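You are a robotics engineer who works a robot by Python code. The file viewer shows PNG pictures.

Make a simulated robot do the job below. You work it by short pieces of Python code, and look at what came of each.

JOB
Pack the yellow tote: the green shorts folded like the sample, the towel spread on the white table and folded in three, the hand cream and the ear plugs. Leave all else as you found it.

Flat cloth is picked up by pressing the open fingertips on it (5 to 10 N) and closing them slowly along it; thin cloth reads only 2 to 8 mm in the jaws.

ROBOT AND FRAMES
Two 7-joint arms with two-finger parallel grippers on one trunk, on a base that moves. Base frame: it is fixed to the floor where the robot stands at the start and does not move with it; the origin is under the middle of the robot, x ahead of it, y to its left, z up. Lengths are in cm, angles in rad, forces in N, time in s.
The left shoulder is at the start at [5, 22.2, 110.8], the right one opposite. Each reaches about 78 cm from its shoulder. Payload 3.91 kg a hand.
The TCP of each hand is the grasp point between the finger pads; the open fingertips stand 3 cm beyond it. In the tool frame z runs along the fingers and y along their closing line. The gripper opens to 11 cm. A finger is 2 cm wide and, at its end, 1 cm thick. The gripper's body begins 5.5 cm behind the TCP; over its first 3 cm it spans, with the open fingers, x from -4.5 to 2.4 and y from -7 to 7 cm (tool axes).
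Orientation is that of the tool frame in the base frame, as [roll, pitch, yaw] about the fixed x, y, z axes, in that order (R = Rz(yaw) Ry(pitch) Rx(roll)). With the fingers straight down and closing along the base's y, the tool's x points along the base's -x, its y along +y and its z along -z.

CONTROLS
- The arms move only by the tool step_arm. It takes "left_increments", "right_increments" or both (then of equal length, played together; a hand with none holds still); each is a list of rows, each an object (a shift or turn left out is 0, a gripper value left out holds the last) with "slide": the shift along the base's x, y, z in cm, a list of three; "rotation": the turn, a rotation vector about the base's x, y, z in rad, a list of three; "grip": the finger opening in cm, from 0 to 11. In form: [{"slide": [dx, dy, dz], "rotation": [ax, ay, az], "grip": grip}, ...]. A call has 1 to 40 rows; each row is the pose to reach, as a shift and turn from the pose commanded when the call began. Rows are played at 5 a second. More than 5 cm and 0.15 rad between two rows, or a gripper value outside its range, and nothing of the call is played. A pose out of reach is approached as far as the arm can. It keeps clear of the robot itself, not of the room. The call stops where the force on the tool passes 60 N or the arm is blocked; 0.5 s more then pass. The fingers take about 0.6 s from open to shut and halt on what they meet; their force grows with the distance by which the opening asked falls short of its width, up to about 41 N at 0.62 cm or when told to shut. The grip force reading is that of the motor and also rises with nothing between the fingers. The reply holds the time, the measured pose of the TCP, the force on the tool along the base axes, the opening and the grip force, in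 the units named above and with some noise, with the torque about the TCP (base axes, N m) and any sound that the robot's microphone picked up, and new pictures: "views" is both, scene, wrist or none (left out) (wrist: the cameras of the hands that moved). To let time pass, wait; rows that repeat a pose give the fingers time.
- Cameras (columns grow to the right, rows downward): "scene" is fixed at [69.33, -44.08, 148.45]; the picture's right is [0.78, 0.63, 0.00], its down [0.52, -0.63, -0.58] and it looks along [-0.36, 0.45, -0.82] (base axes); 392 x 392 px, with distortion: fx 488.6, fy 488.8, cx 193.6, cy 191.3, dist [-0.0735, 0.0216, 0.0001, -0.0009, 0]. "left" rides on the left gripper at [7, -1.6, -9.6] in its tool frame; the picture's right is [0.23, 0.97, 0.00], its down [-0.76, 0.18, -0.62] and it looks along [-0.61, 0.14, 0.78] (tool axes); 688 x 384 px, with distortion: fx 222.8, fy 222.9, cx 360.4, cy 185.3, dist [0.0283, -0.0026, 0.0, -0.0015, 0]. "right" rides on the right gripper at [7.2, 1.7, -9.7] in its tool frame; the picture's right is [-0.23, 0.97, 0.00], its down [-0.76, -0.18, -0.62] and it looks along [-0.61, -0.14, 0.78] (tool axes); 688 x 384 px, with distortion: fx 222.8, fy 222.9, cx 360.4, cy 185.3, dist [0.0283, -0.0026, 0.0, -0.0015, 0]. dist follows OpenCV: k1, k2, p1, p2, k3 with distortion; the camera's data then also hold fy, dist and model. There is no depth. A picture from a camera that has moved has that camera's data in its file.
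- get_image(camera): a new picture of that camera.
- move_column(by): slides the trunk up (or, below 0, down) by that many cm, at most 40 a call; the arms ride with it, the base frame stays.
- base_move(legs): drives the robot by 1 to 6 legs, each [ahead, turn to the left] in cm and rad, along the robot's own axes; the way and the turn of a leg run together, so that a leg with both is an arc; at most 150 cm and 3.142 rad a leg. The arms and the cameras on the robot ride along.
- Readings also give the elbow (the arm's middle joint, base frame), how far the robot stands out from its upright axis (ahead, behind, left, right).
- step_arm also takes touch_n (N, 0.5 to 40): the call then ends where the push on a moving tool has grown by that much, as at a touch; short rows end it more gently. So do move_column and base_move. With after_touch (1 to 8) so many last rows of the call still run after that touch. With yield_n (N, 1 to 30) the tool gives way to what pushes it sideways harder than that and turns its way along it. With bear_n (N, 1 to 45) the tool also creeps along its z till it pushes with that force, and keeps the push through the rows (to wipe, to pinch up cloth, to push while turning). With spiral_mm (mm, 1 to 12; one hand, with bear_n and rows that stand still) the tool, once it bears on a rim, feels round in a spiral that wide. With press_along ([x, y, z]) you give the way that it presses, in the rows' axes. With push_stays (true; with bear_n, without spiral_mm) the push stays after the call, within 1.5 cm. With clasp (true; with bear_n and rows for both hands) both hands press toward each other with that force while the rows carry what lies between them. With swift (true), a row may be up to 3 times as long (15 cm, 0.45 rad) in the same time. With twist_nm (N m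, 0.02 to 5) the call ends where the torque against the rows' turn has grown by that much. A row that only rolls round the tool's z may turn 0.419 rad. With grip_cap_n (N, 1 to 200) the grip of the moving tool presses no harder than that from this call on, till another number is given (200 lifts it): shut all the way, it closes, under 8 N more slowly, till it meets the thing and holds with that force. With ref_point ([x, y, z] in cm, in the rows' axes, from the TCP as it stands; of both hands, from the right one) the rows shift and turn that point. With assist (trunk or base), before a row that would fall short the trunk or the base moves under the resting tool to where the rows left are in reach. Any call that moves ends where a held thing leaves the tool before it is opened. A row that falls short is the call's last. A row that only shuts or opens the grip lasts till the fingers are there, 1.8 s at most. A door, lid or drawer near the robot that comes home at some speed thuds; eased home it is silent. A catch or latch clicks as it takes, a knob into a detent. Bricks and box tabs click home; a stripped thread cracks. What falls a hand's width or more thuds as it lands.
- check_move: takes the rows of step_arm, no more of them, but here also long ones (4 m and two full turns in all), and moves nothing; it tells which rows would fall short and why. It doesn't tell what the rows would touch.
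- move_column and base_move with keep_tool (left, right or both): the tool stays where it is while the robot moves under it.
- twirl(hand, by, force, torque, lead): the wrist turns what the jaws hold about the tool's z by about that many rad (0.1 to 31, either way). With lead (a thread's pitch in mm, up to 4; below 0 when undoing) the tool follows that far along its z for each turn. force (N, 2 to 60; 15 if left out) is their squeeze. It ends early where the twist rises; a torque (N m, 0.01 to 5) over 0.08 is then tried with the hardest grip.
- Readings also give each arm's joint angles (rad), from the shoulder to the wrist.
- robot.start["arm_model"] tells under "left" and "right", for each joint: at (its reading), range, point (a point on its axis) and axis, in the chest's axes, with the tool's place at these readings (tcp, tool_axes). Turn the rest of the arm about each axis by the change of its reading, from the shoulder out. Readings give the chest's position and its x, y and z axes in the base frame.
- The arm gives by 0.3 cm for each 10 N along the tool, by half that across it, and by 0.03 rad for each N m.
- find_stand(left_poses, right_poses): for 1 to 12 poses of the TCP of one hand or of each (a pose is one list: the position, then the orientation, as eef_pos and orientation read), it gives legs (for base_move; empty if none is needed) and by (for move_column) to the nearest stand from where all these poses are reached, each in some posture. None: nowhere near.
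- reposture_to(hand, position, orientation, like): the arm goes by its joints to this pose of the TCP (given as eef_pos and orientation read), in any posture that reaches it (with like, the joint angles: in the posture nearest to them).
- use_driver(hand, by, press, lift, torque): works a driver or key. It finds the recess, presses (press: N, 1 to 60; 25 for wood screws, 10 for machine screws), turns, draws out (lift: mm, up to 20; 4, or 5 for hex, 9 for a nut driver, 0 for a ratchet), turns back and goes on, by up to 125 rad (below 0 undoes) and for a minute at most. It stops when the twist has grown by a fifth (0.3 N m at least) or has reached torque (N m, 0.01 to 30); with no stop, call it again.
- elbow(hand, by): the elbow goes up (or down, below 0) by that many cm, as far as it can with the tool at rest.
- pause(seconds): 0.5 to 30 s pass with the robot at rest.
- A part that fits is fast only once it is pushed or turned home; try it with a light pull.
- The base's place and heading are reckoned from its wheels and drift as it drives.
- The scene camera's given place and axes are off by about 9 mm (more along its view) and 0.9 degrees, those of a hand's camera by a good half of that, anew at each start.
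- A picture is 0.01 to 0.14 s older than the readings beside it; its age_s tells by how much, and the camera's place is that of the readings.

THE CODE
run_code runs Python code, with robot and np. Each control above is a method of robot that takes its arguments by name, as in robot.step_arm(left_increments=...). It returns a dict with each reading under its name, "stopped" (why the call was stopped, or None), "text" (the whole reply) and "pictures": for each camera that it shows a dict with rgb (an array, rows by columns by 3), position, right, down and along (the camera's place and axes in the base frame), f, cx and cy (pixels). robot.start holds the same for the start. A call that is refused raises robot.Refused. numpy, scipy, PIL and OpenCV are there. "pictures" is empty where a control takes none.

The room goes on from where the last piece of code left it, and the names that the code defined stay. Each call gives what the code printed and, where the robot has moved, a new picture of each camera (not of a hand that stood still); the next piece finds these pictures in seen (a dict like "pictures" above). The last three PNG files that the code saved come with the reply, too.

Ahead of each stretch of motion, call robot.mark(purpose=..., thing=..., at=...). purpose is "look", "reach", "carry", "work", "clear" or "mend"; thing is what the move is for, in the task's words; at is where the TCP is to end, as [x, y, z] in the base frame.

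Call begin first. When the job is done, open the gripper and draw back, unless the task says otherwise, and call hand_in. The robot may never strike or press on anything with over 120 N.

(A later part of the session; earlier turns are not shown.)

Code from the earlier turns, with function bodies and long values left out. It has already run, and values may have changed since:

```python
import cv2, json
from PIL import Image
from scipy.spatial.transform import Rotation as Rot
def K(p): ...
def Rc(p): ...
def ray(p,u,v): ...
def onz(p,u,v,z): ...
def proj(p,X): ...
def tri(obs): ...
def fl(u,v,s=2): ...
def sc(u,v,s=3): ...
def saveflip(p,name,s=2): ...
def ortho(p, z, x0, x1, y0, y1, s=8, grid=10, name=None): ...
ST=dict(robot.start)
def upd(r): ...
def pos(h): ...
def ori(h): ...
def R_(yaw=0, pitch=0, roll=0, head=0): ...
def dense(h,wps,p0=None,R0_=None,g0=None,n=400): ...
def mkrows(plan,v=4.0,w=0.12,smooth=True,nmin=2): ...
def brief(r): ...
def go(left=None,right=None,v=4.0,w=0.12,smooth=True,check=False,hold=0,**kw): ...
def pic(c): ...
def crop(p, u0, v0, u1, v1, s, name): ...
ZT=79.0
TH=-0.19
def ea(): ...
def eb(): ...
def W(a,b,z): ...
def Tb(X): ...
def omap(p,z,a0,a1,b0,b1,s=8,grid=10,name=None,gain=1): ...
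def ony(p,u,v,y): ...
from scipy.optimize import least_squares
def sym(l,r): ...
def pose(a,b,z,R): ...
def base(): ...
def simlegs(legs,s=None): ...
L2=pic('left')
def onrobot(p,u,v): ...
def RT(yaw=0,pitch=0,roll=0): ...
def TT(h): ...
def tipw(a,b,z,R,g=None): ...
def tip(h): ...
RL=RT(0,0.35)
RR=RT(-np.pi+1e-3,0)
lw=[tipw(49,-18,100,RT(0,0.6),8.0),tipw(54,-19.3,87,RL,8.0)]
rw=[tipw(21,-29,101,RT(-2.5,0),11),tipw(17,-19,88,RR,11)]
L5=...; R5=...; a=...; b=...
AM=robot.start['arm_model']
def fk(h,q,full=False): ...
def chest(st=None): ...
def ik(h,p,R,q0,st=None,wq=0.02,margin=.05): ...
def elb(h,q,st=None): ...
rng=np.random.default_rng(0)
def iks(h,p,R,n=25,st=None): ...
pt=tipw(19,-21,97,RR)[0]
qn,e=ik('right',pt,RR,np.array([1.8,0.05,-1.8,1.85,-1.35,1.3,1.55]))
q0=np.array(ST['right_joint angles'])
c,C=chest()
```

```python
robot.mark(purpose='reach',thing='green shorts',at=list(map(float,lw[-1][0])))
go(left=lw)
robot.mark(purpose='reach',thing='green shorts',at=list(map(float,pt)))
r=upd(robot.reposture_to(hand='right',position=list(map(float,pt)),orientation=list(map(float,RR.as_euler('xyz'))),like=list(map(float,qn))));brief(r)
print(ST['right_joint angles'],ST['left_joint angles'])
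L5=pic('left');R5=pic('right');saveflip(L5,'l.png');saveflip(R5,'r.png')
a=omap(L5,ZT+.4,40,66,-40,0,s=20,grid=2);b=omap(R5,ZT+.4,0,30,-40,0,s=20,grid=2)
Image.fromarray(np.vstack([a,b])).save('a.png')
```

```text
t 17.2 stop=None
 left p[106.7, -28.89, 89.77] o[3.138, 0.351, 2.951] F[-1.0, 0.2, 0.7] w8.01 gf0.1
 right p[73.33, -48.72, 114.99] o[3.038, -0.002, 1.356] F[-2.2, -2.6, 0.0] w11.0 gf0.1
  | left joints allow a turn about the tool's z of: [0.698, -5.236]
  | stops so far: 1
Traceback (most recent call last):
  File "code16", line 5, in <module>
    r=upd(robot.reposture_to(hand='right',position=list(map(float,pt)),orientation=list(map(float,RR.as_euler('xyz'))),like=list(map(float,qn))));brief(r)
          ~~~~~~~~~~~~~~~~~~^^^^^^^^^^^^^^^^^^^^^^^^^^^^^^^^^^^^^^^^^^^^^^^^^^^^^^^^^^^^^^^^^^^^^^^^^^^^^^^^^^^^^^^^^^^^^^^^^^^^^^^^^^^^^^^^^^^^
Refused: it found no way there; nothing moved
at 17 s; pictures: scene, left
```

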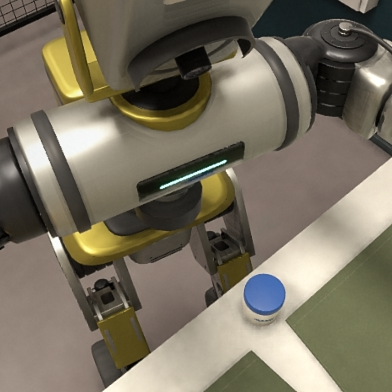

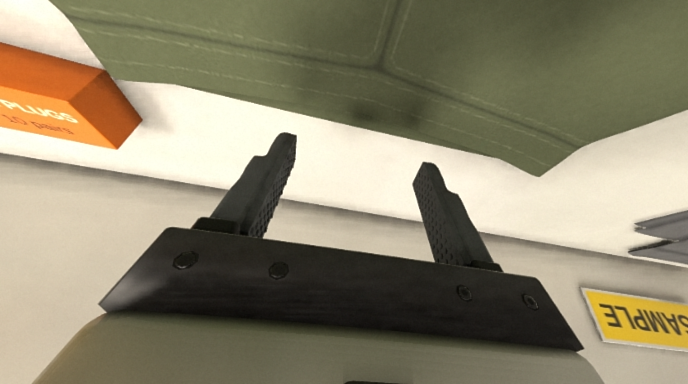

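```python
def dev(h,q0,q1):
    Ps=np.array([fk(h,q0+(q1-q0)*f)[0] for f in np.linspace(0,1,21)]);a,b=Ps[0],Ps[-1]
    t=np.clip((Ps-a)@(b-a)/((b-a)@(b-a)),0,1); return np.linalg.norm(Ps-(a+t[:,None]*(b-a)),axis=1).max(),Ps[:,2].min()-min(a[2],b[2])
q0=np.array(ST['right_joint angles'])
for tp in [(19,-21,97),(22,-30,99),(24,-40,100),(26,-50,100),(30,-45,102),(30,-55,102)]:
    pt=tipw(*tp,RR)[0]
    for j1 in (1.3,1.7,2.1,2.5):
        qn,e=ik('right',pt,RR,np.array([j1,0.2,-j1+.1,1.85,-1.35,1.3,1.2]))
        print(tp,np.round(qn,2),round(e,2),np.round(dev('right',q0,qn),1))
```

```text
(19, -21, 97) [ 1.68  0.06 -1.4   1.79 -1.42  1.72  1.52] 0.0 [27.5 -1.1]
(19, -21, 97) [ 1.9   0.07 -1.6   1.79 -1.25  1.5   1.47] 0.0 [26.1  0. ]
(19, -21, 97) [ 2.1   0.05 -1.78  1.79 -1.07  1.31  1.38] 0.0 [24.8  0. ]
(19, -21, 97) [ 2.27  0.   -1.93  1.79 -0.9   1.16  1.28] 0.0 [23.9  0. ]
(22, -30, 99) [ 1.67  0.32 -1.34  1.83 -1.4   1.8   1.31] 0.0 [27.7 -2. ]
(22, -30, 99) [ 1.91  0.34 -1.59  1.83 -1.24  1.58  1.26] 0.0 [26.4  0. ]
(22, -30, 99) [ 2.13  0.31 -1.83  1.83 -1.07  1.38  1.17] 0.0 [25.4  0. ]
(22, -30, 99) [ 2.3   0.25 -2.02  1.83 -0.91  1.22  1.06] 0.0 [24.4  0. ]
(24, -40, 100) [ 1.64  0.57 -1.28  1.82 -1.42  1.87  1.05] 0.0 [28.8 -2.5]
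(24, -40, 100) [ 1.9   0.6  -1.6   1.82 -1.27  1.66  1.  ] 0.0 [27.9 -1.1]
(24, -40, 100) [ 2.15  0.56 -1.91  1.82 -1.1   1.45  0.92] 0.0 [26.9 -0. ]
(24, -40, 100) [ 2.34  0.48 -2.15  1.82 -0.95  1.29  0.82] 0.0 [26.1 -0.2]
(26, -50, 100) [ 1.62  0.76 -1.26  1.71 -1.49  1.91  0.73] 0.0 [28.3 -2.8]
(26, -50, 100) [ 1.88  0.79 -1.62  1.71 -1.33  1.71  0.7 ] 0.0 [27.9 -2.3]
(26, -50, 100) [ 2.15  0.74 -1.98  1.71 -1.16  1.52  0.63] 0.0 [27.2 -2.1]
(26, -50, 100) [ 2.34  0.65 -2.26  1.71 -1.    1.36  0.55] 0.0 [26.3 -1.9]
(30, -45, 102) [ 1.69  0.55 -1.31  1.51 -1.48  1.9   0.76] 0.0 [32.2 -4.9]
(30, -45, 102) [ 1.9   0.57 -1.61  1.51 -1.3   1.72  0.73] 0.0 [31.1 -4.2]
(30, -45, 102) [ 2.1   0.54 -1.91  1.51 -1.12  1.55  0.66] 0.0 [30.2 -3.6]
(30, -45, 102) [ 2.26  0.47 -2.15  1.51 -0.95  1.42  0.58] 0.0 [29.1 -3.3]
(30, -55, 102) [ 1.68  0.72 -1.3   1.43 -1.53  1.93  0.49] 0.0 [29.2 -4.9]
(30, -55, 102) [ 1.9   0.74 -1.63  1.43 -1.35  1.76  0.47] 0.0 [28.5 -4.9]
(30, -55, 102) [ 2.11  0.7  -1.97  1.43 -1.17  1.6   0.41] 0.0 [27.5 -5.2]
(30, -55, 102) [ 2.27  0.63 -2.24  1.43 -1.    1.47  0.34] 0.0 [26.6 -5.6]
at 17 s; pictures: none, as the robot has not moved
```

```python
res=[]
for a in (12,15,18,22):
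  for b in (-20,-28,-36,-50,-62):
    for z in (96,102):
      for R,nm in ((RR,'pi'),(RT(-2.4,0),'2.4')):
        pt=tipw(a,b,z,R)[0]
        for j1 in (2.0,2.5,2.9):
            qn,e=ik('right',pt,R,np.array([j1,0.2,-j1+.1,1.85,-1.,1.1,1.0]))
            if e<.1 and qn[1]<1.4:
                d=dev('right',q0,qn); res.append((d[0],d[1],(a,b,z),nm,np.round(qn,2)))
res.sort(key=lambda x:x[0])
for x in res[:25]: print(np.round(x[:2],1),*x[2:])
```

```text
[15. -1.] (12, -62, 102) 2.4 [ 2.24  1.37 -1.84  2.02 -1.28  1.86 -0.29]
[15.  -1.1] (12, -62, 102) pi [ 2.26  1.37 -1.86  2.02 -1.27  1.86  0.45]
[15.3 -1.9] (12, -62, 102) pi [ 2.82  1.26 -2.52  2.02 -1.18  1.69  0.39]
[15.3 -1.9] (12, -62, 102) pi [ 2.82  1.26 -2.52  2.02 -1.18  1.69  0.39]
[15.3 -1.9] (12, -62, 102) 2.4 [ 2.82  1.26 -2.52  2.02 -1.18  1.69 -0.35]
[15.3 -1.9] (12, -62, 102) 2.4 [ 2.82  1.26 -2.52  2.02 -1.18  1.69 -0.35]
[15.4 -2.5] (15, -62, 102) pi [ 2.73  1.14 -2.52  1.93 -1.14  1.59  0.35]
[15.4 -2.5] (15, -62, 102) pi [ 2.73  1.14 -2.52  1.93 -1.14  1.59  0.35]
[15.4 -2.5] (15, -62, 102) 2.4 [ 2.73  1.14 -2.52  1.93 -1.14  1.59 -0.39]
[15.4 -2.5] (15, -62, 102) 2.4 [ 2.73  1.14 -2.52  1.93 -1.14  1.59 -0.39]
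[15.9 -1.5] (15, -62, 102) 2.4 [ 2.25  1.27 -1.9   1.93 -1.28  1.8  -0.31]
[15.9 -1.6] (15, -62, 102) pi [ 2.28  1.26 -1.95  1.93 -1.27  1.79  0.42]
[16.  -3.3] (18, -62, 102) pi [ 2.66  1.02 -2.52  1.82 -1.09  1.52  0.3 ]
[16.  -3.3] (18, -62, 102) pi [ 2.66  1.02 -2.52  1.82 -1.09  1.52  0.3 ]
[16.  -3.3] (18, -62, 102) 2.4 [ 2.66  1.02 -2.52  1.82 -1.09  1.52 -0.44]
[16.  -3.3] (18, -62, 102) 2.4 [ 2.66  1.02 -2.52  1.82 -1.09  1.52 -0.44]
[17.2 -2.3] (18, -62, 102) pi [ 2.29  1.16 -2.02  1.82 -1.25  1.72  0.39]
[17.2 -2.2] (18, -62, 102) 2.4 [ 2.25  1.17 -1.96  1.82 -1.26  1.74 -0.34]
[17.5 -4.6] (22, -62, 102) pi [ 2.56  0.87 -2.52  1.67 -1.01  1.45  0.24]
[17.5 -4.6] (22, -62, 102) pi [ 2.56  0.87 -2.52  1.67 -1.01  1.45  0.24]
[17.5 -4.6] (22, -62, 102) 2.4 [ 2.56  0.87 -2.52  1.67 -1.01  1.45 -0.5 ]
[17.8 -4.4] (22, -62, 102) 2.4 [ 2.53  0.9  -2.46  1.67 -1.04  1.47 -0.49]
[19.1 -3.5] (22, -62, 102) pi [ 2.27  1.02 -2.08  1.67 -1.22  1.65  0.34]
[19.3 -3.3] (22, -62, 102) 2.4 [ 2.22  1.04 -2.01  1.67 -1.24  1.68 -0.39]
[19.3 -1. ] (15, -62, 96) pi [ 2.59  1.21 -2.52  2.   -1.27  1.49  0.39]
at 17 s; pictures: none, as the robot has not moved
```

```python
def repo(h,p,R,like=None):
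    kw={} if like is None else {'like':list(map(float,like))}
    try:
        r=upd(robot.reposture_to(hand=h,position=list(map(float,p)),orientation=list(map(float,R.as_euler('xyz'))),**kw));brief(r);print(ST[h+'_joint angles']);return True
    except robot.Refused as e:
        print('refused',e);return False
pt=tipw(17,-18,96,RR)[0]
print([np.round(q,2) for q in iks('right',pt,RR,30) if q[1]>1.5])
robot.mark(purpose='reach',thing='green shorts',at=list(map(float,pt)))
if not repo('right',pt,RR):
    pt=tipw(19,-61,102,RR)[0]
    qn,e=ik('right',pt,RR,np.array([2.4,1.1,-2.15,1.82,-1.2,1.65,0.38]));print(qn,dev('right',q0,qn))
    repo('right',pt,RR,qn)
```

```text
[]
refused it found no way there; nothing moved
[ 2.3865636   1.0889743  -2.15638659  1.80750053 -1.19557463  1.64609239
  0.39165445] (np.float64(17.697436826167127), np.float64(-2.650692386821863))
t 23.2 stop=None
 left p[106.65, -28.92, 89.82] o[3.138, 0.351, 2.951] F[-1.4, 0.8, -0.8] w8.01 gf0.0
 right p[65.39, -63.51, 105.05] o[3.14, -0.003, -0.194] F[-2.8, -4.2, -1.4] w11.0 gf0.1
  | stops so far: 1
[2.328, 1.108, -2.075, 1.81, -1.222, 1.677, 0.408]
at 23 s; pictures: scene, right
```

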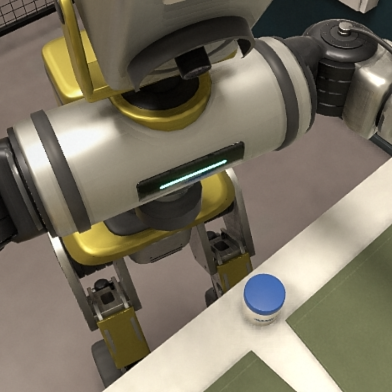

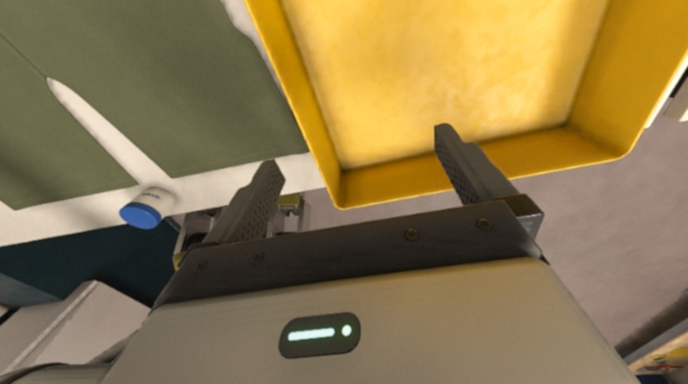

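```python
R4b=pic('right')
rw=[tipw(18,-35,98,RR),tipw(17,-19,88,RR)]
c=go(right=rw,check=True)
if 'every row' in c['text']:
    robot.mark(purpose='reach',thing='green shorts',at=list(map(float,rw[-1][0])))
    go(right=rw)
    L5=pic('left');R5=pic('right');saveflip(L5,'l.png')
    Image.fromarray(R5['rgb']).resize((1376,768),Image.LANCZOS).save('r.png')
    a=omap(L5,ZT+.4,40,66,-42,2,s=24,grid=2);b=omap(R5,ZT+.4,4,30,-42,2,s=24,grid=2)
    Image.fromarray(np.vstack([a,b])).save('a.png')
    print(ST['right_joint angles'],ST['left_joint angles'],tip('left'),tip('right'))
```

```text
13 rows; every row is in reach
t 26.4 stop=None
 left p[106.66, -28.92, 89.82] o[3.138, 0.351, 2.951] F[-1.4, -0.6, -1.3] w8.01 gf0.1
 right p[71.42, -21.89, 90.91] o[-3.14, 0.002, -0.185] F[-3.1, -4.1, 0.7] w11.0 gf0.0
  | right joints allow a turn about the tool's z of: [1.92, -4.538]
  | stops so far: 1
[2.032, -0.093, -1.962, 1.848, -1.19, 1.061, 1.51] [1.611, 0.33, -1.784, 0.995, -1.719, 1.211, -2.185] [ 53.98 -19.26  87.  ] [ 17.01 -19.01  87.91]
at 26 s; pictures: scene, right, l.png, r.png, a.png
```

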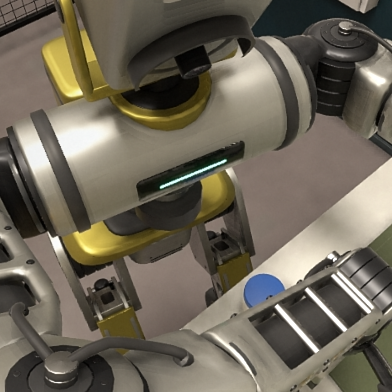

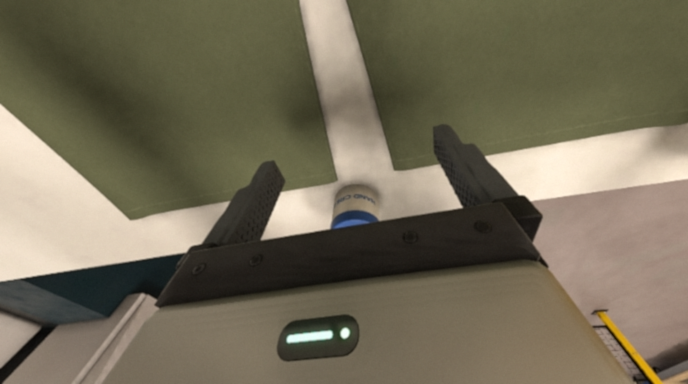

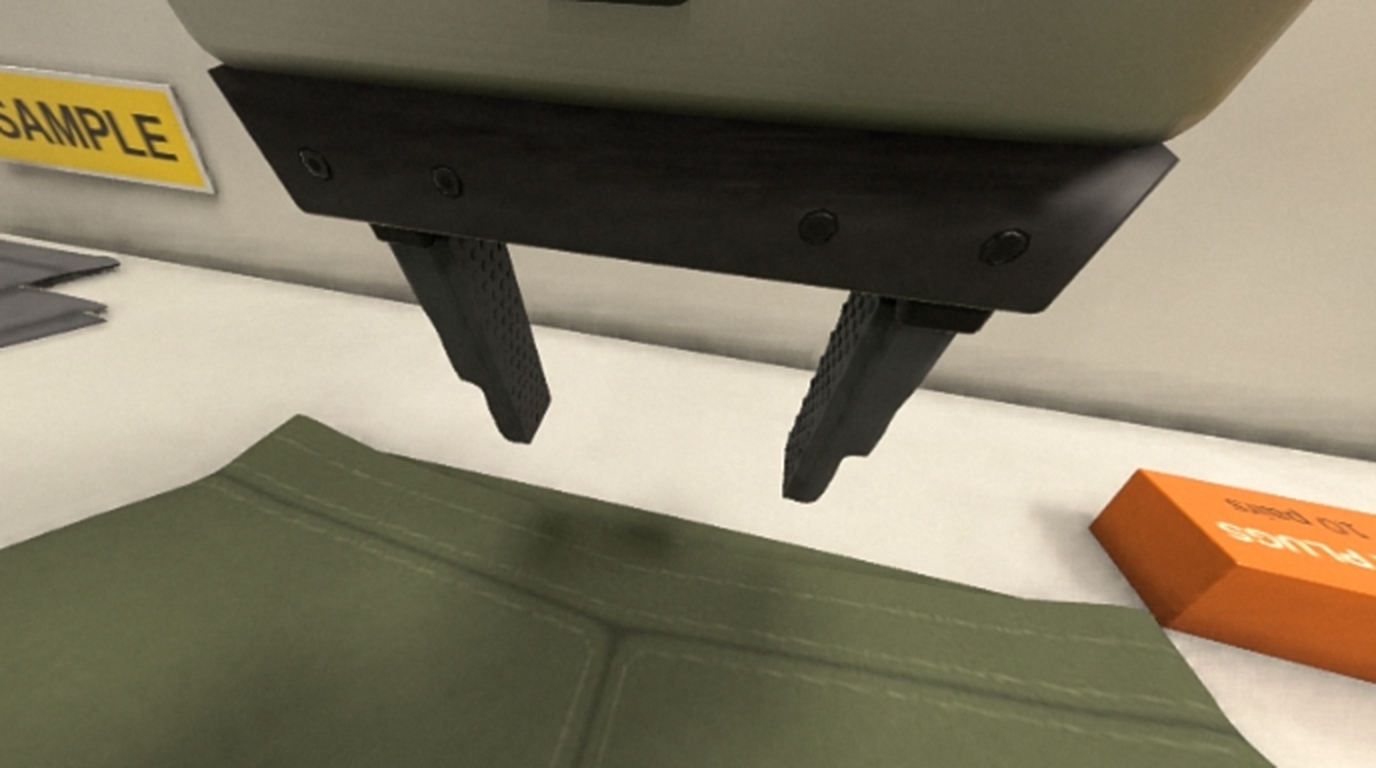

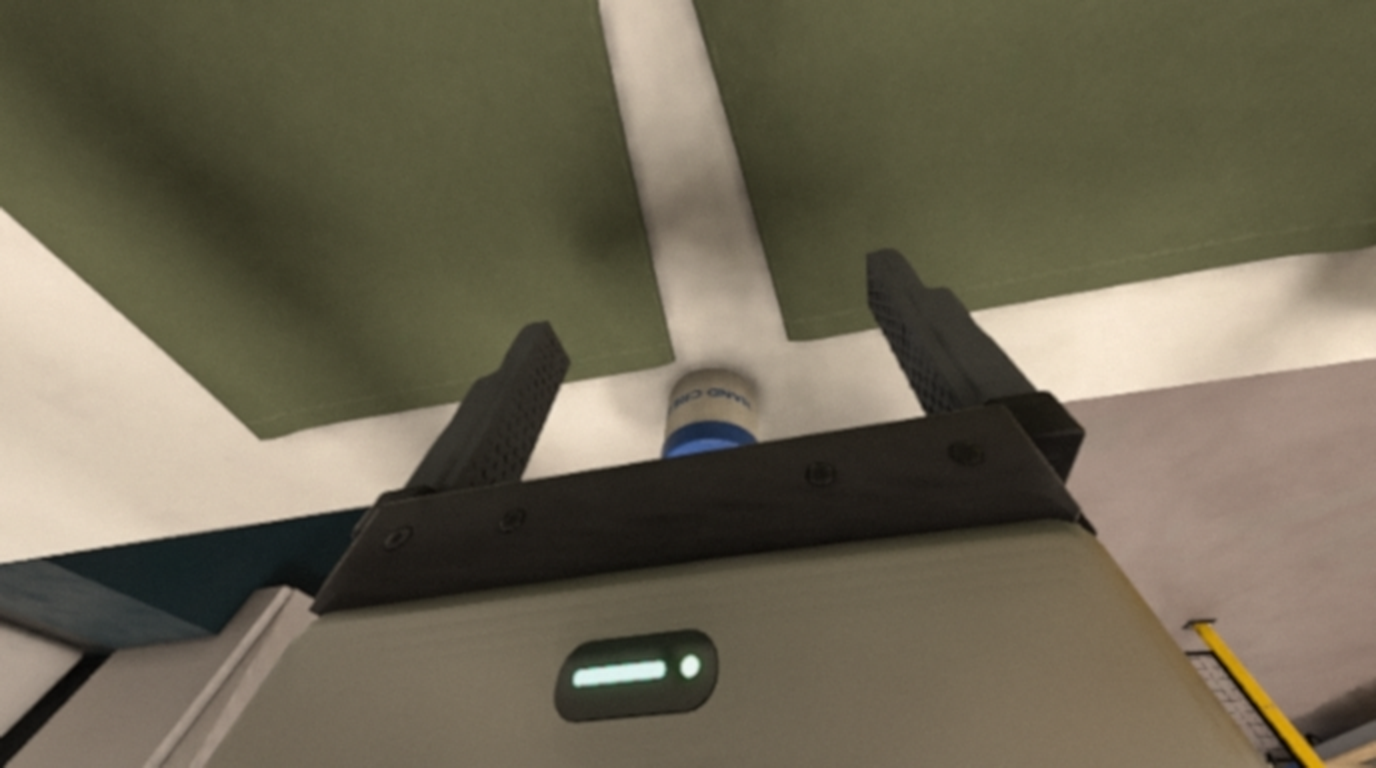

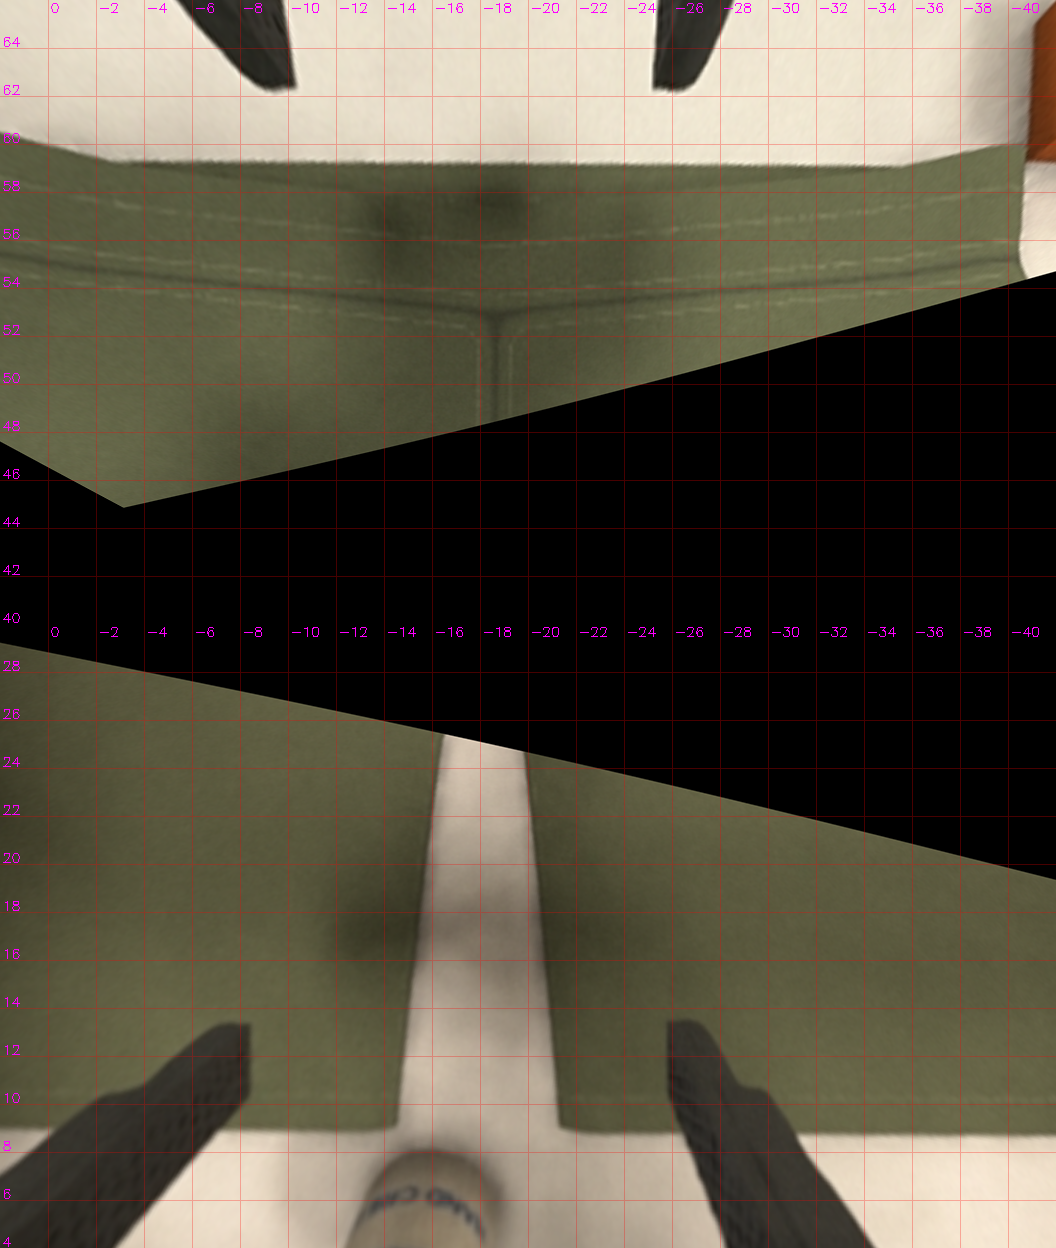

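```python
def ftips(h,p,name):
    w=ST[h+'_gripper_width']/2;R=ori(h);im=cv2.resize(p['rgb'][90:250,200:500],None,fx=4,fy=4,interpolation=cv2.INTER_CUBIC)
    im=np.clip(im*1.6,0,255).astype(np.uint8)
    for s in(-1,1):
        for x in(-1,1):
            for y in (w,w+1):
                u,v=proj(p,pos(h)+R.apply([x,s*y,3]));cv2.circle(im,(int((u-200+.5)*4),int((v-90+.5)*4)),2,(255,0,0),-1)
    return im
Image.fromarray(np.vstack([ftips('left',L5,''),ftips('right',R5,'')])).save('a.png')
print(Tb(L5['position']),Tb(R5['position']))
def un(u,v,s=2): return ((u+.5)/s-.5,(v+.5)/s-.5)
X,e=tri([(R5,*un(675,361)),(R4b,131,201)]);print(Tb(X),e)
X,e=tri([(R5,*un(789,340)),(R4b,172,178)]);print(Tb(X),e)
X,e=tri([(R5,*un(262,440)),(R4b,14,210)]);print(Tb(X),e)
X,e=tri([(L5,*fl(612,630)),(L2,*fl(648,614))]);print(Tb(X),e)
```

```text
[ 43.02 -20.95  96.37] [ 24.23 -20.84 100.61]
[  9.16 -14.94  82.25] [array([ 1.3, 14.3]), array([-1. , -8.4])]
[  8.97 -21.37  79.37] [array([-0. ,  0.3]), array([-0. , -0.2])]
[10.   11.44 81.25] [array([-0.1,  0.3]), array([ 0.1, -0.2])]
[ 50.58 -18.97  82.7 ] [array([ 0.8, -4.5]), array([0.2, 1.1])]
at 26 s; pictures: a.png
```

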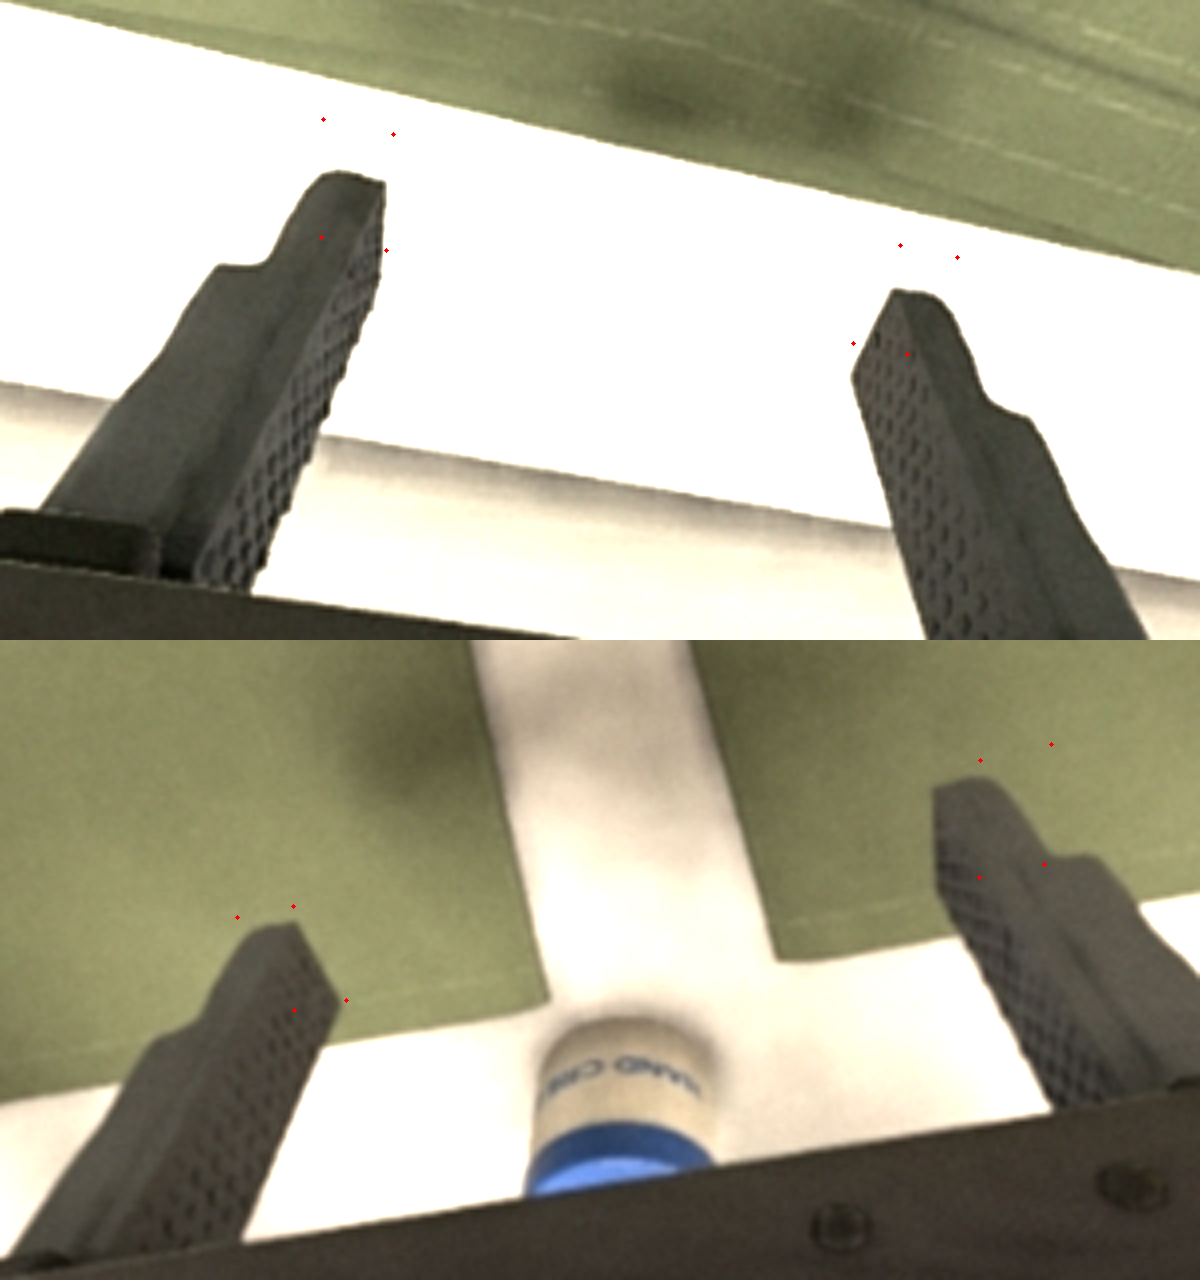

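```python
def cr(u,v): return (200+(u+.5)/4-.5,90+(v+.5)/4-.5)
CAL={'left':np.zeros(6),'right':np.zeros(6)}
def corr(p,x):
    q=dict(p);C=Rc(p).T;q['position']=np.array(p['position'])+C@x[:3]
    C2=C@Rot.from_rotvec(x[3:]).as_matrix();q['right'],q['down'],q['along']=C2.T;return q
obs={'left':(L5,[((1,-1),cr(385,182)),((-1,-1),cr(380,290)),((1,1),cr(895,290)),((-1,1),cr(853,377))]),
     'right':(R5,[((1,-1),cr(297,282)),((-1,-1),cr(339,360)),((1,1),cr(934,148)),((-1,1),cr(936,245))])}
for h,(p,ob) in obs.items():
    w=ST[h+'_gripper_width']/2
    def f(x):
        q=corr(p,x[:6]);r=[]
        for (sx,sy),uv in ob: r+=list((proj(q,pos(h)+ori(h).apply([sx*x[6],sy*w,3+x[7]]))-uv)/.7)
        return np.r_[r,x[:3]/.33,x[3:6]/.006,(x[6]-.9)/.1,x[7]/.15]
    s=least_squares(f,[0]*6+[.9,0]);print(h,np.round(s.x,4),np.round(s.fun,1));CAL[h]=s.x[:6]
def cpic(h): return corr(pic(h),CAL[h])
L5c,R5c=corr(L5,CAL['left']),corr(R5,CAL['right'])
for z in (79.4,80,80.6):
    print(z,'seam',Tb(onz(L5c,*fl(612,630),z)),Tb(onz(L5c,*fl(577,765),z)),'edge',Tb(onz(L5c,*fl(680,518),z)),'hems',Tb(onz(R5c,*un(675,361),z)),Tb(onz(R5c,*un(789,340),z)),Tb(onz(R5c,*un(643,220),z)),Tb(onz(R5c,*un(752,200),z)))
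```

```text
left [ 0.0669 -0.5802  0.0523  0.0025 -0.      0.002   0.9296 -0.0832] [ 0.2  0.3 -0.1 -0.7  0.2 -0.3 -0.3  0.5  0.2 -1.8  0.2  0.4 -0.   0.3
  0.3 -0.6]
right [ 3.485e-01 -1.216e-01 -8.278e-01  1.300e-03  1.500e-03 -3.000e-04
  8.850e-01  1.180e-01] [-0.6 -0.   0.1  0.1  0.2  0.1  0.4 -0.3  1.1 -0.4 -2.5  0.2  0.2 -0.1
 -0.2  0.8]
79.4 seam [ 52.14 -18.55  79.4 ] [ 48.02 -18.74  79.4 ] edge [ 58.32 -20.11  79.4 ] hems [  9.17 -14.87  79.4 ] [  9.19 -21.91  79.4 ] [ 17.87 -15.82  79.4 ] [ 17.64 -21.21  79.4 ]
80 seam [ 51.79 -18.64  80.  ] [ 47.83 -18.82  80.  ] edge [ 57.75 -20.14  80.  ] hems [  9.6  -15.05  80.  ] [  9.62 -21.89  80.  ] [ 18.06 -15.97  80.  ] [ 17.84 -21.21  80.  ]
80.6 seam [ 51.45 -18.73  80.6 ] [ 47.63 -18.9   80.6 ] edge [ 57.19 -20.17  80.6 ] hems [ 10.03 -15.23  80.6 ] [ 10.04 -21.87  80.6 ] [ 18.25 -16.12  80.6 ] [ 18.03 -21.22  80.6 ]
at 26 s; pictures: none, as the robot has not moved
```

```python
robot.mark(purpose='reach',thing='green shorts',at=list(map(float,W(16,-18.55,83))))
go(left=[tipw(55.8,-18.6,82.6,RL)],right=[tipw(16,-18.55,82,RR)],v=3)
r=go(right=[tipw(16,-18.55,78.5,RR)],v=.5,touch_n=6)
print(tip('right'),tip('left'))
```

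```text
t 27.6 stop=None
 left p[108.58, -28.61, 85.39] o[3.14, 0.351, 2.951] F[-0.9, 0.8, 2.0] w8.01 gf0.0
 right p[70.52, -21.19, 85.06] o[-3.138, 0.002, -0.185] F[-2.3, -3.7, 1.1] w11.0 gf0.0
  | left joints allow a turn about the tool's z of: [0.698, -5.236]
  | right joints allow a turn about the tool's z of: [1.571, -4.538]
  | stops so far: 1
t 29.4 stop=stopped in row 7 (right hand): the force on the tool changed by as much as was asked; the commanded pose now lies on the row's line, as far along as the tool got
 left p[108.54, -28.63, 85.4] o[3.138, 0.351, 2.951] F[-1.3, 0.3, -0.4] w8.01 gf0.0
 right p[70.57, -21.19, 83.28] o[3.142, 0.0, -0.189] F[-0.1, -0.2, 1.4] w11.0 gf0.1
  | right joints allow a turn about the tool's z of: [1.396, -4.538]
  | stops so far: 1
  | stopped in row 7 (right hand): the force on the tool changed by as much as was asked; the commanded pose now lies on the row's line, as far along as the tool got
[ 16.05 -18.49  80.28] [ 55.77 -18.62  82.58]
at 29 s; pictures: scene, right, left
```

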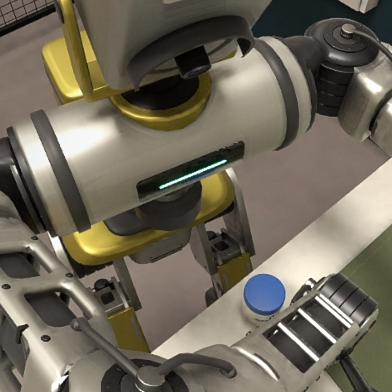

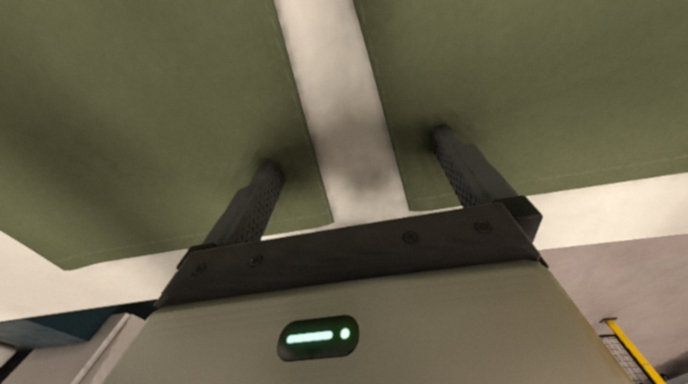

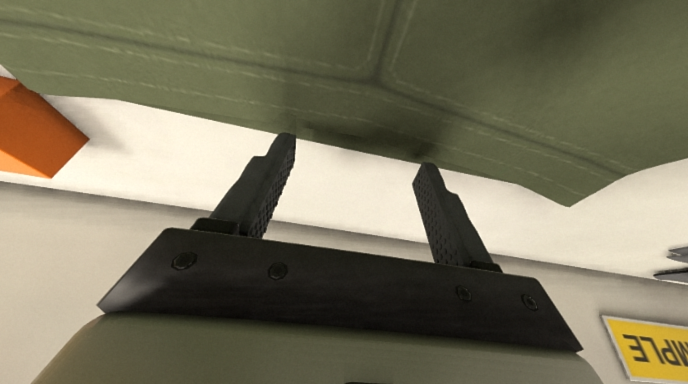

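```python
ZT=79.9
def pinch(hs,n=8,wait=4,step=.8,**kw):
    hs=[hs] if isinstance(hs,str) else hs
    N=int(np.ceil(max(ST[h+'_gripper_width'] for h in hs)/step));rows={}
    for h in hs:
        g=ST[h+'_gripper_width']
        rows[h+'_increments']=[{'slide':[0,0,0]} for _ in range(wait)]+[{'slide':[0,0,0],'grip':float(x)} for x in np.linspace(g,0,N+1)[1:]]
    r=upd(robot.step_arm(**rows,bear_n=n,press_along=[0,0,-1],**kw));brief(r);print([tip(h) for h in hs]);return r
def big(h,name,p=None,gain=1.3):
    p=pic(h) if p is None else p
    im=np.clip(p['rgb']*float(gain),0,255).astype(np.uint8)
    if (Rc(p)[1]@np.r_[ea(),0])>0.2: im=im[::-1,::-1]
    Image.fromarray(im).resize((1376,768),Image.LANCZOS).save(name)
robot.mark(purpose='work',thing='green shorts',at=list(map(float,pos('right'))))
pinch('right');big('right','r.png')
```

```text
t 40.8 stop=None
 left p[108.54, -28.61, 85.43] o[3.138, 0.352, 2.951] F[-1.1, 0.0, 0.3] w8.01 gf0.1
 right p[70.6, -21.21, 83.25] o[3.135, -0.003, -0.19] F[-1.2, -1.2, 7.5] w0.65 gf4.3
  | right joints allow a turn about the tool's z of: [1.396, -4.538]
  | stops so far: 1
[array([ 16.09, -18.53,  80.25])]
at 41 s; pictures: scene, right, r.png
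```

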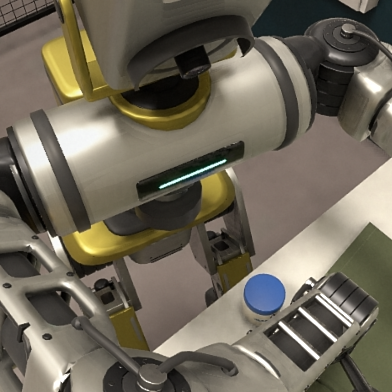

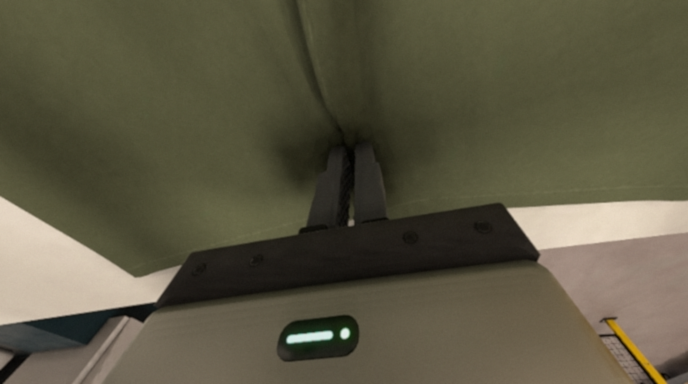

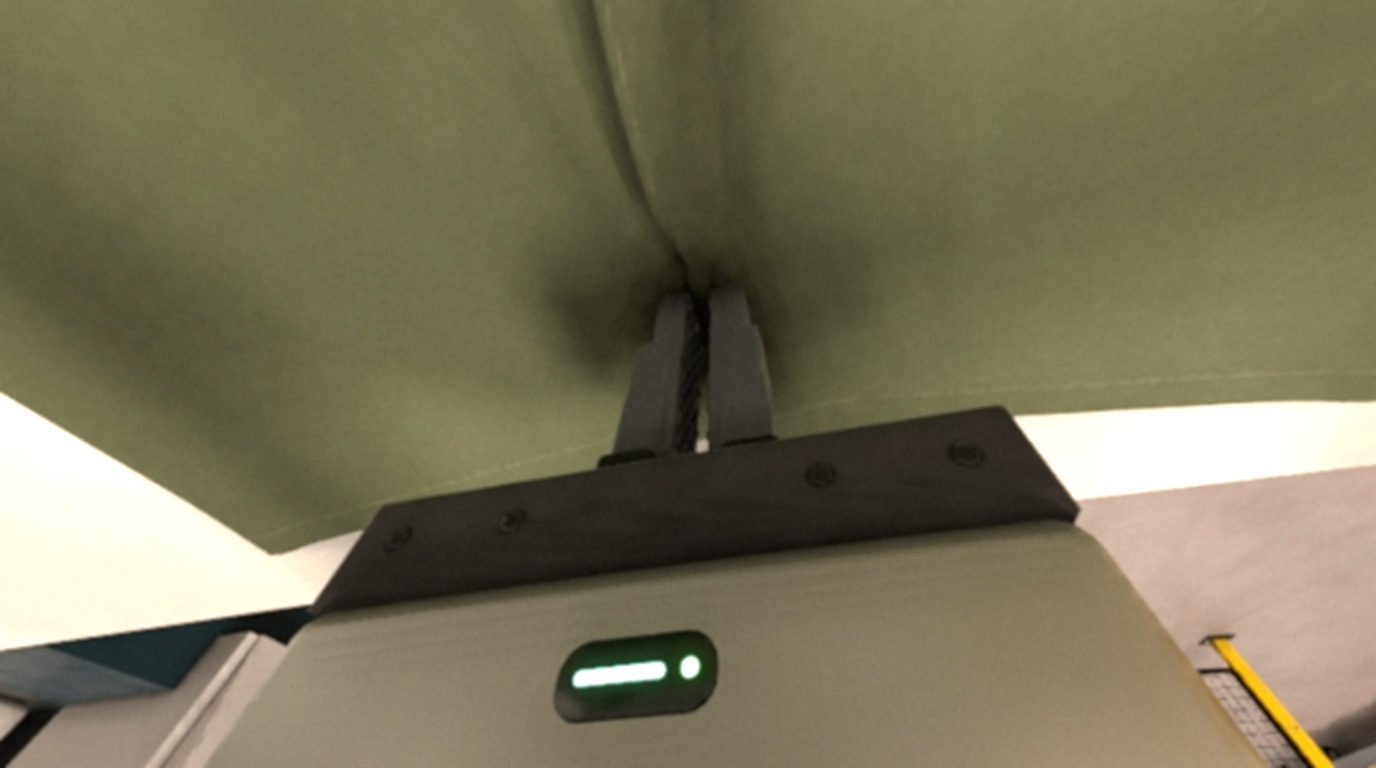

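```python
r=upd(robot.pause(seconds=0.5));brief(r)
p=pic('right')
im=np.clip(p['rgb'][20:250,230:470]*1.8,0,255).astype(np.uint8)
Image.fromarray(im).resize((1200,1150),Image.LANCZOS).save('r.png')
big('left','l.png')
```

```text
t 41.3 stop=None
 left p[108.54, -28.61, 85.43] o[3.138, 0.352, 2.951] F[-1.1, -0.2, 0.4] w8.01 gf0.1
 right p[70.6, -21.21, 83.25] o[3.135, -0.003, -0.19] F[-1.4, -1.2, 7.5] w0.65 gf4.1
  | stops so far: 1
at 41 s; pictures: scene, r.png, l.png
```

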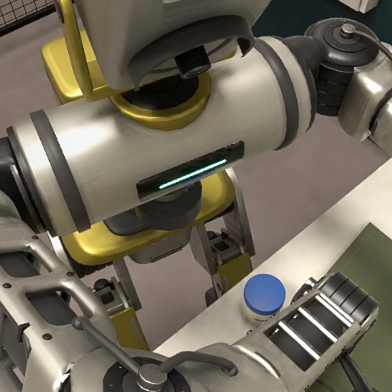

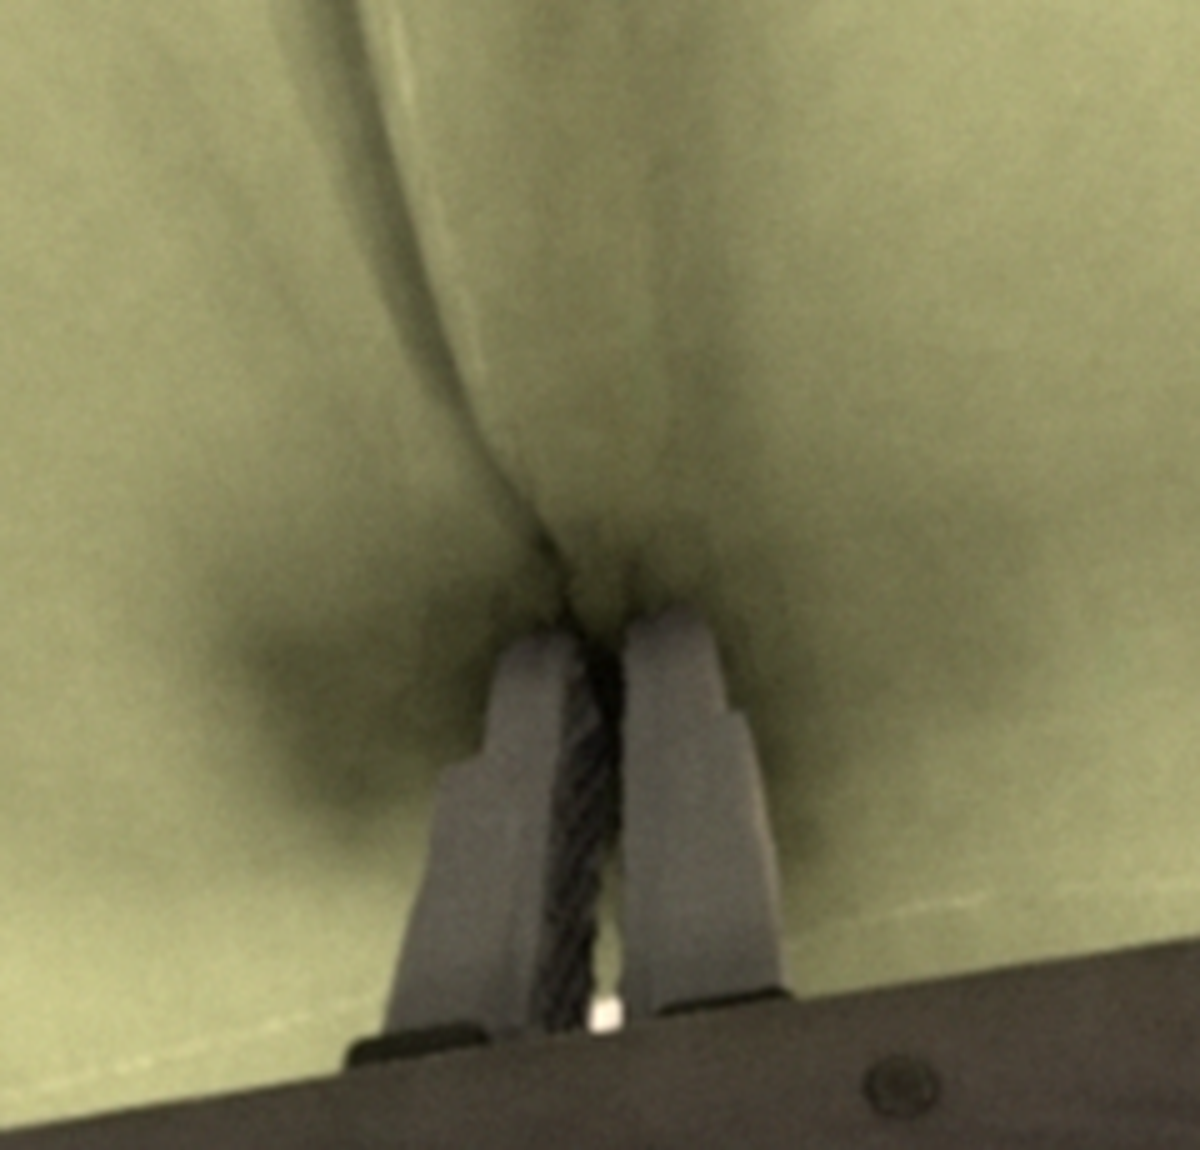

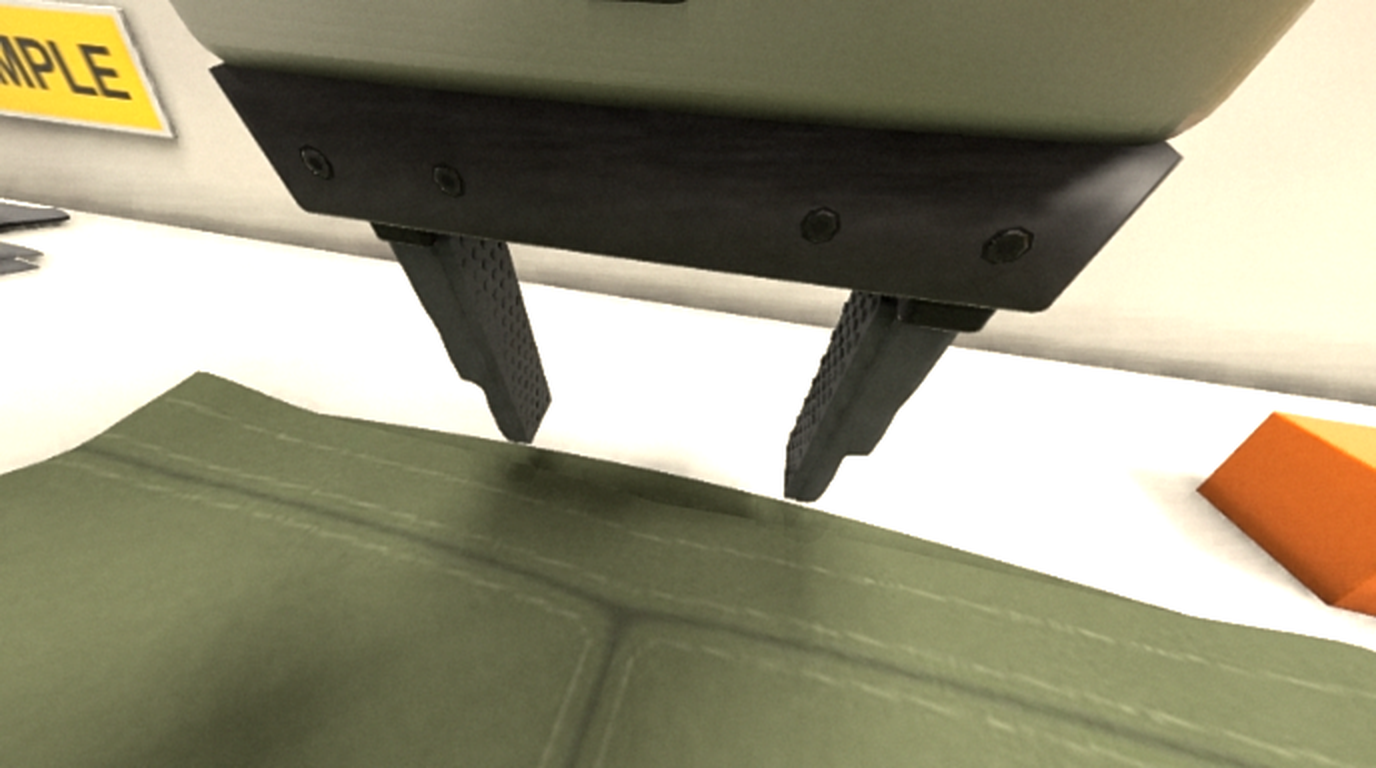

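```python
p=cpic('left')
print('seam',Tb(onz(p,*fl(620,615),80.4)),Tb(onz(p,*fl(580,765),80.4)),'back edge',Tb(onz(p,*fl(680,475),80.2)),'front edge',Tb(onz(p,*fl(680,506),80.4)))
```

```text
seam [ 51.27 -18.75  80.4 ] [ 48.08 -18.85  80.4 ] back edge [ 57.28 -19.35  80.2 ] front edge [ 55.52 -19.63  80.4 ]
at 41 s; pictures: none, as the robot has not moved
```

```python
robot.mark(purpose='work',thing='green shorts',at=list(map(float,tipw(55.3,-18.7,80.6,RL)[0])))
go(left=[tipw(55.3,-18.7,81.0,RL)],v=2)
pinch('left',wait=4);big('left','l.png')
```

```text
t 42.2 stop=None
 left p[108.02, -28.63, 83.8] o[3.138, 0.352, 2.951] F[0.9, 1.6, 1.3] w8.01 gf0.2
 right p[70.6, -21.21, 83.25] o[3.135, -0.003, -0.19] F[-1.2, -0.7, 7.1] w0.65 gf4.1
  | left joints allow a turn about the tool's z of: [0.698, -5.236]
  | stops so far: 1
t 50.5 stop=None
 left p[108.04, -28.67, 83.49] o[-3.138, 0.354, 2.958] F[-0.3, 0.6, 8.7] w0.72 gf9.0
 right p[70.6, -21.22, 83.24] o[3.14, -0.002, -0.19] F[-1.3, -2.0, 8.2] w0.65 gf4.6
  | left joints allow a turn about the tool's z of: [0.698, -5.236]
  | stops so far: 1
[array([ 55.3 , -18.76,  80.68])]
at 50 s; pictures: scene, left, l.png
```

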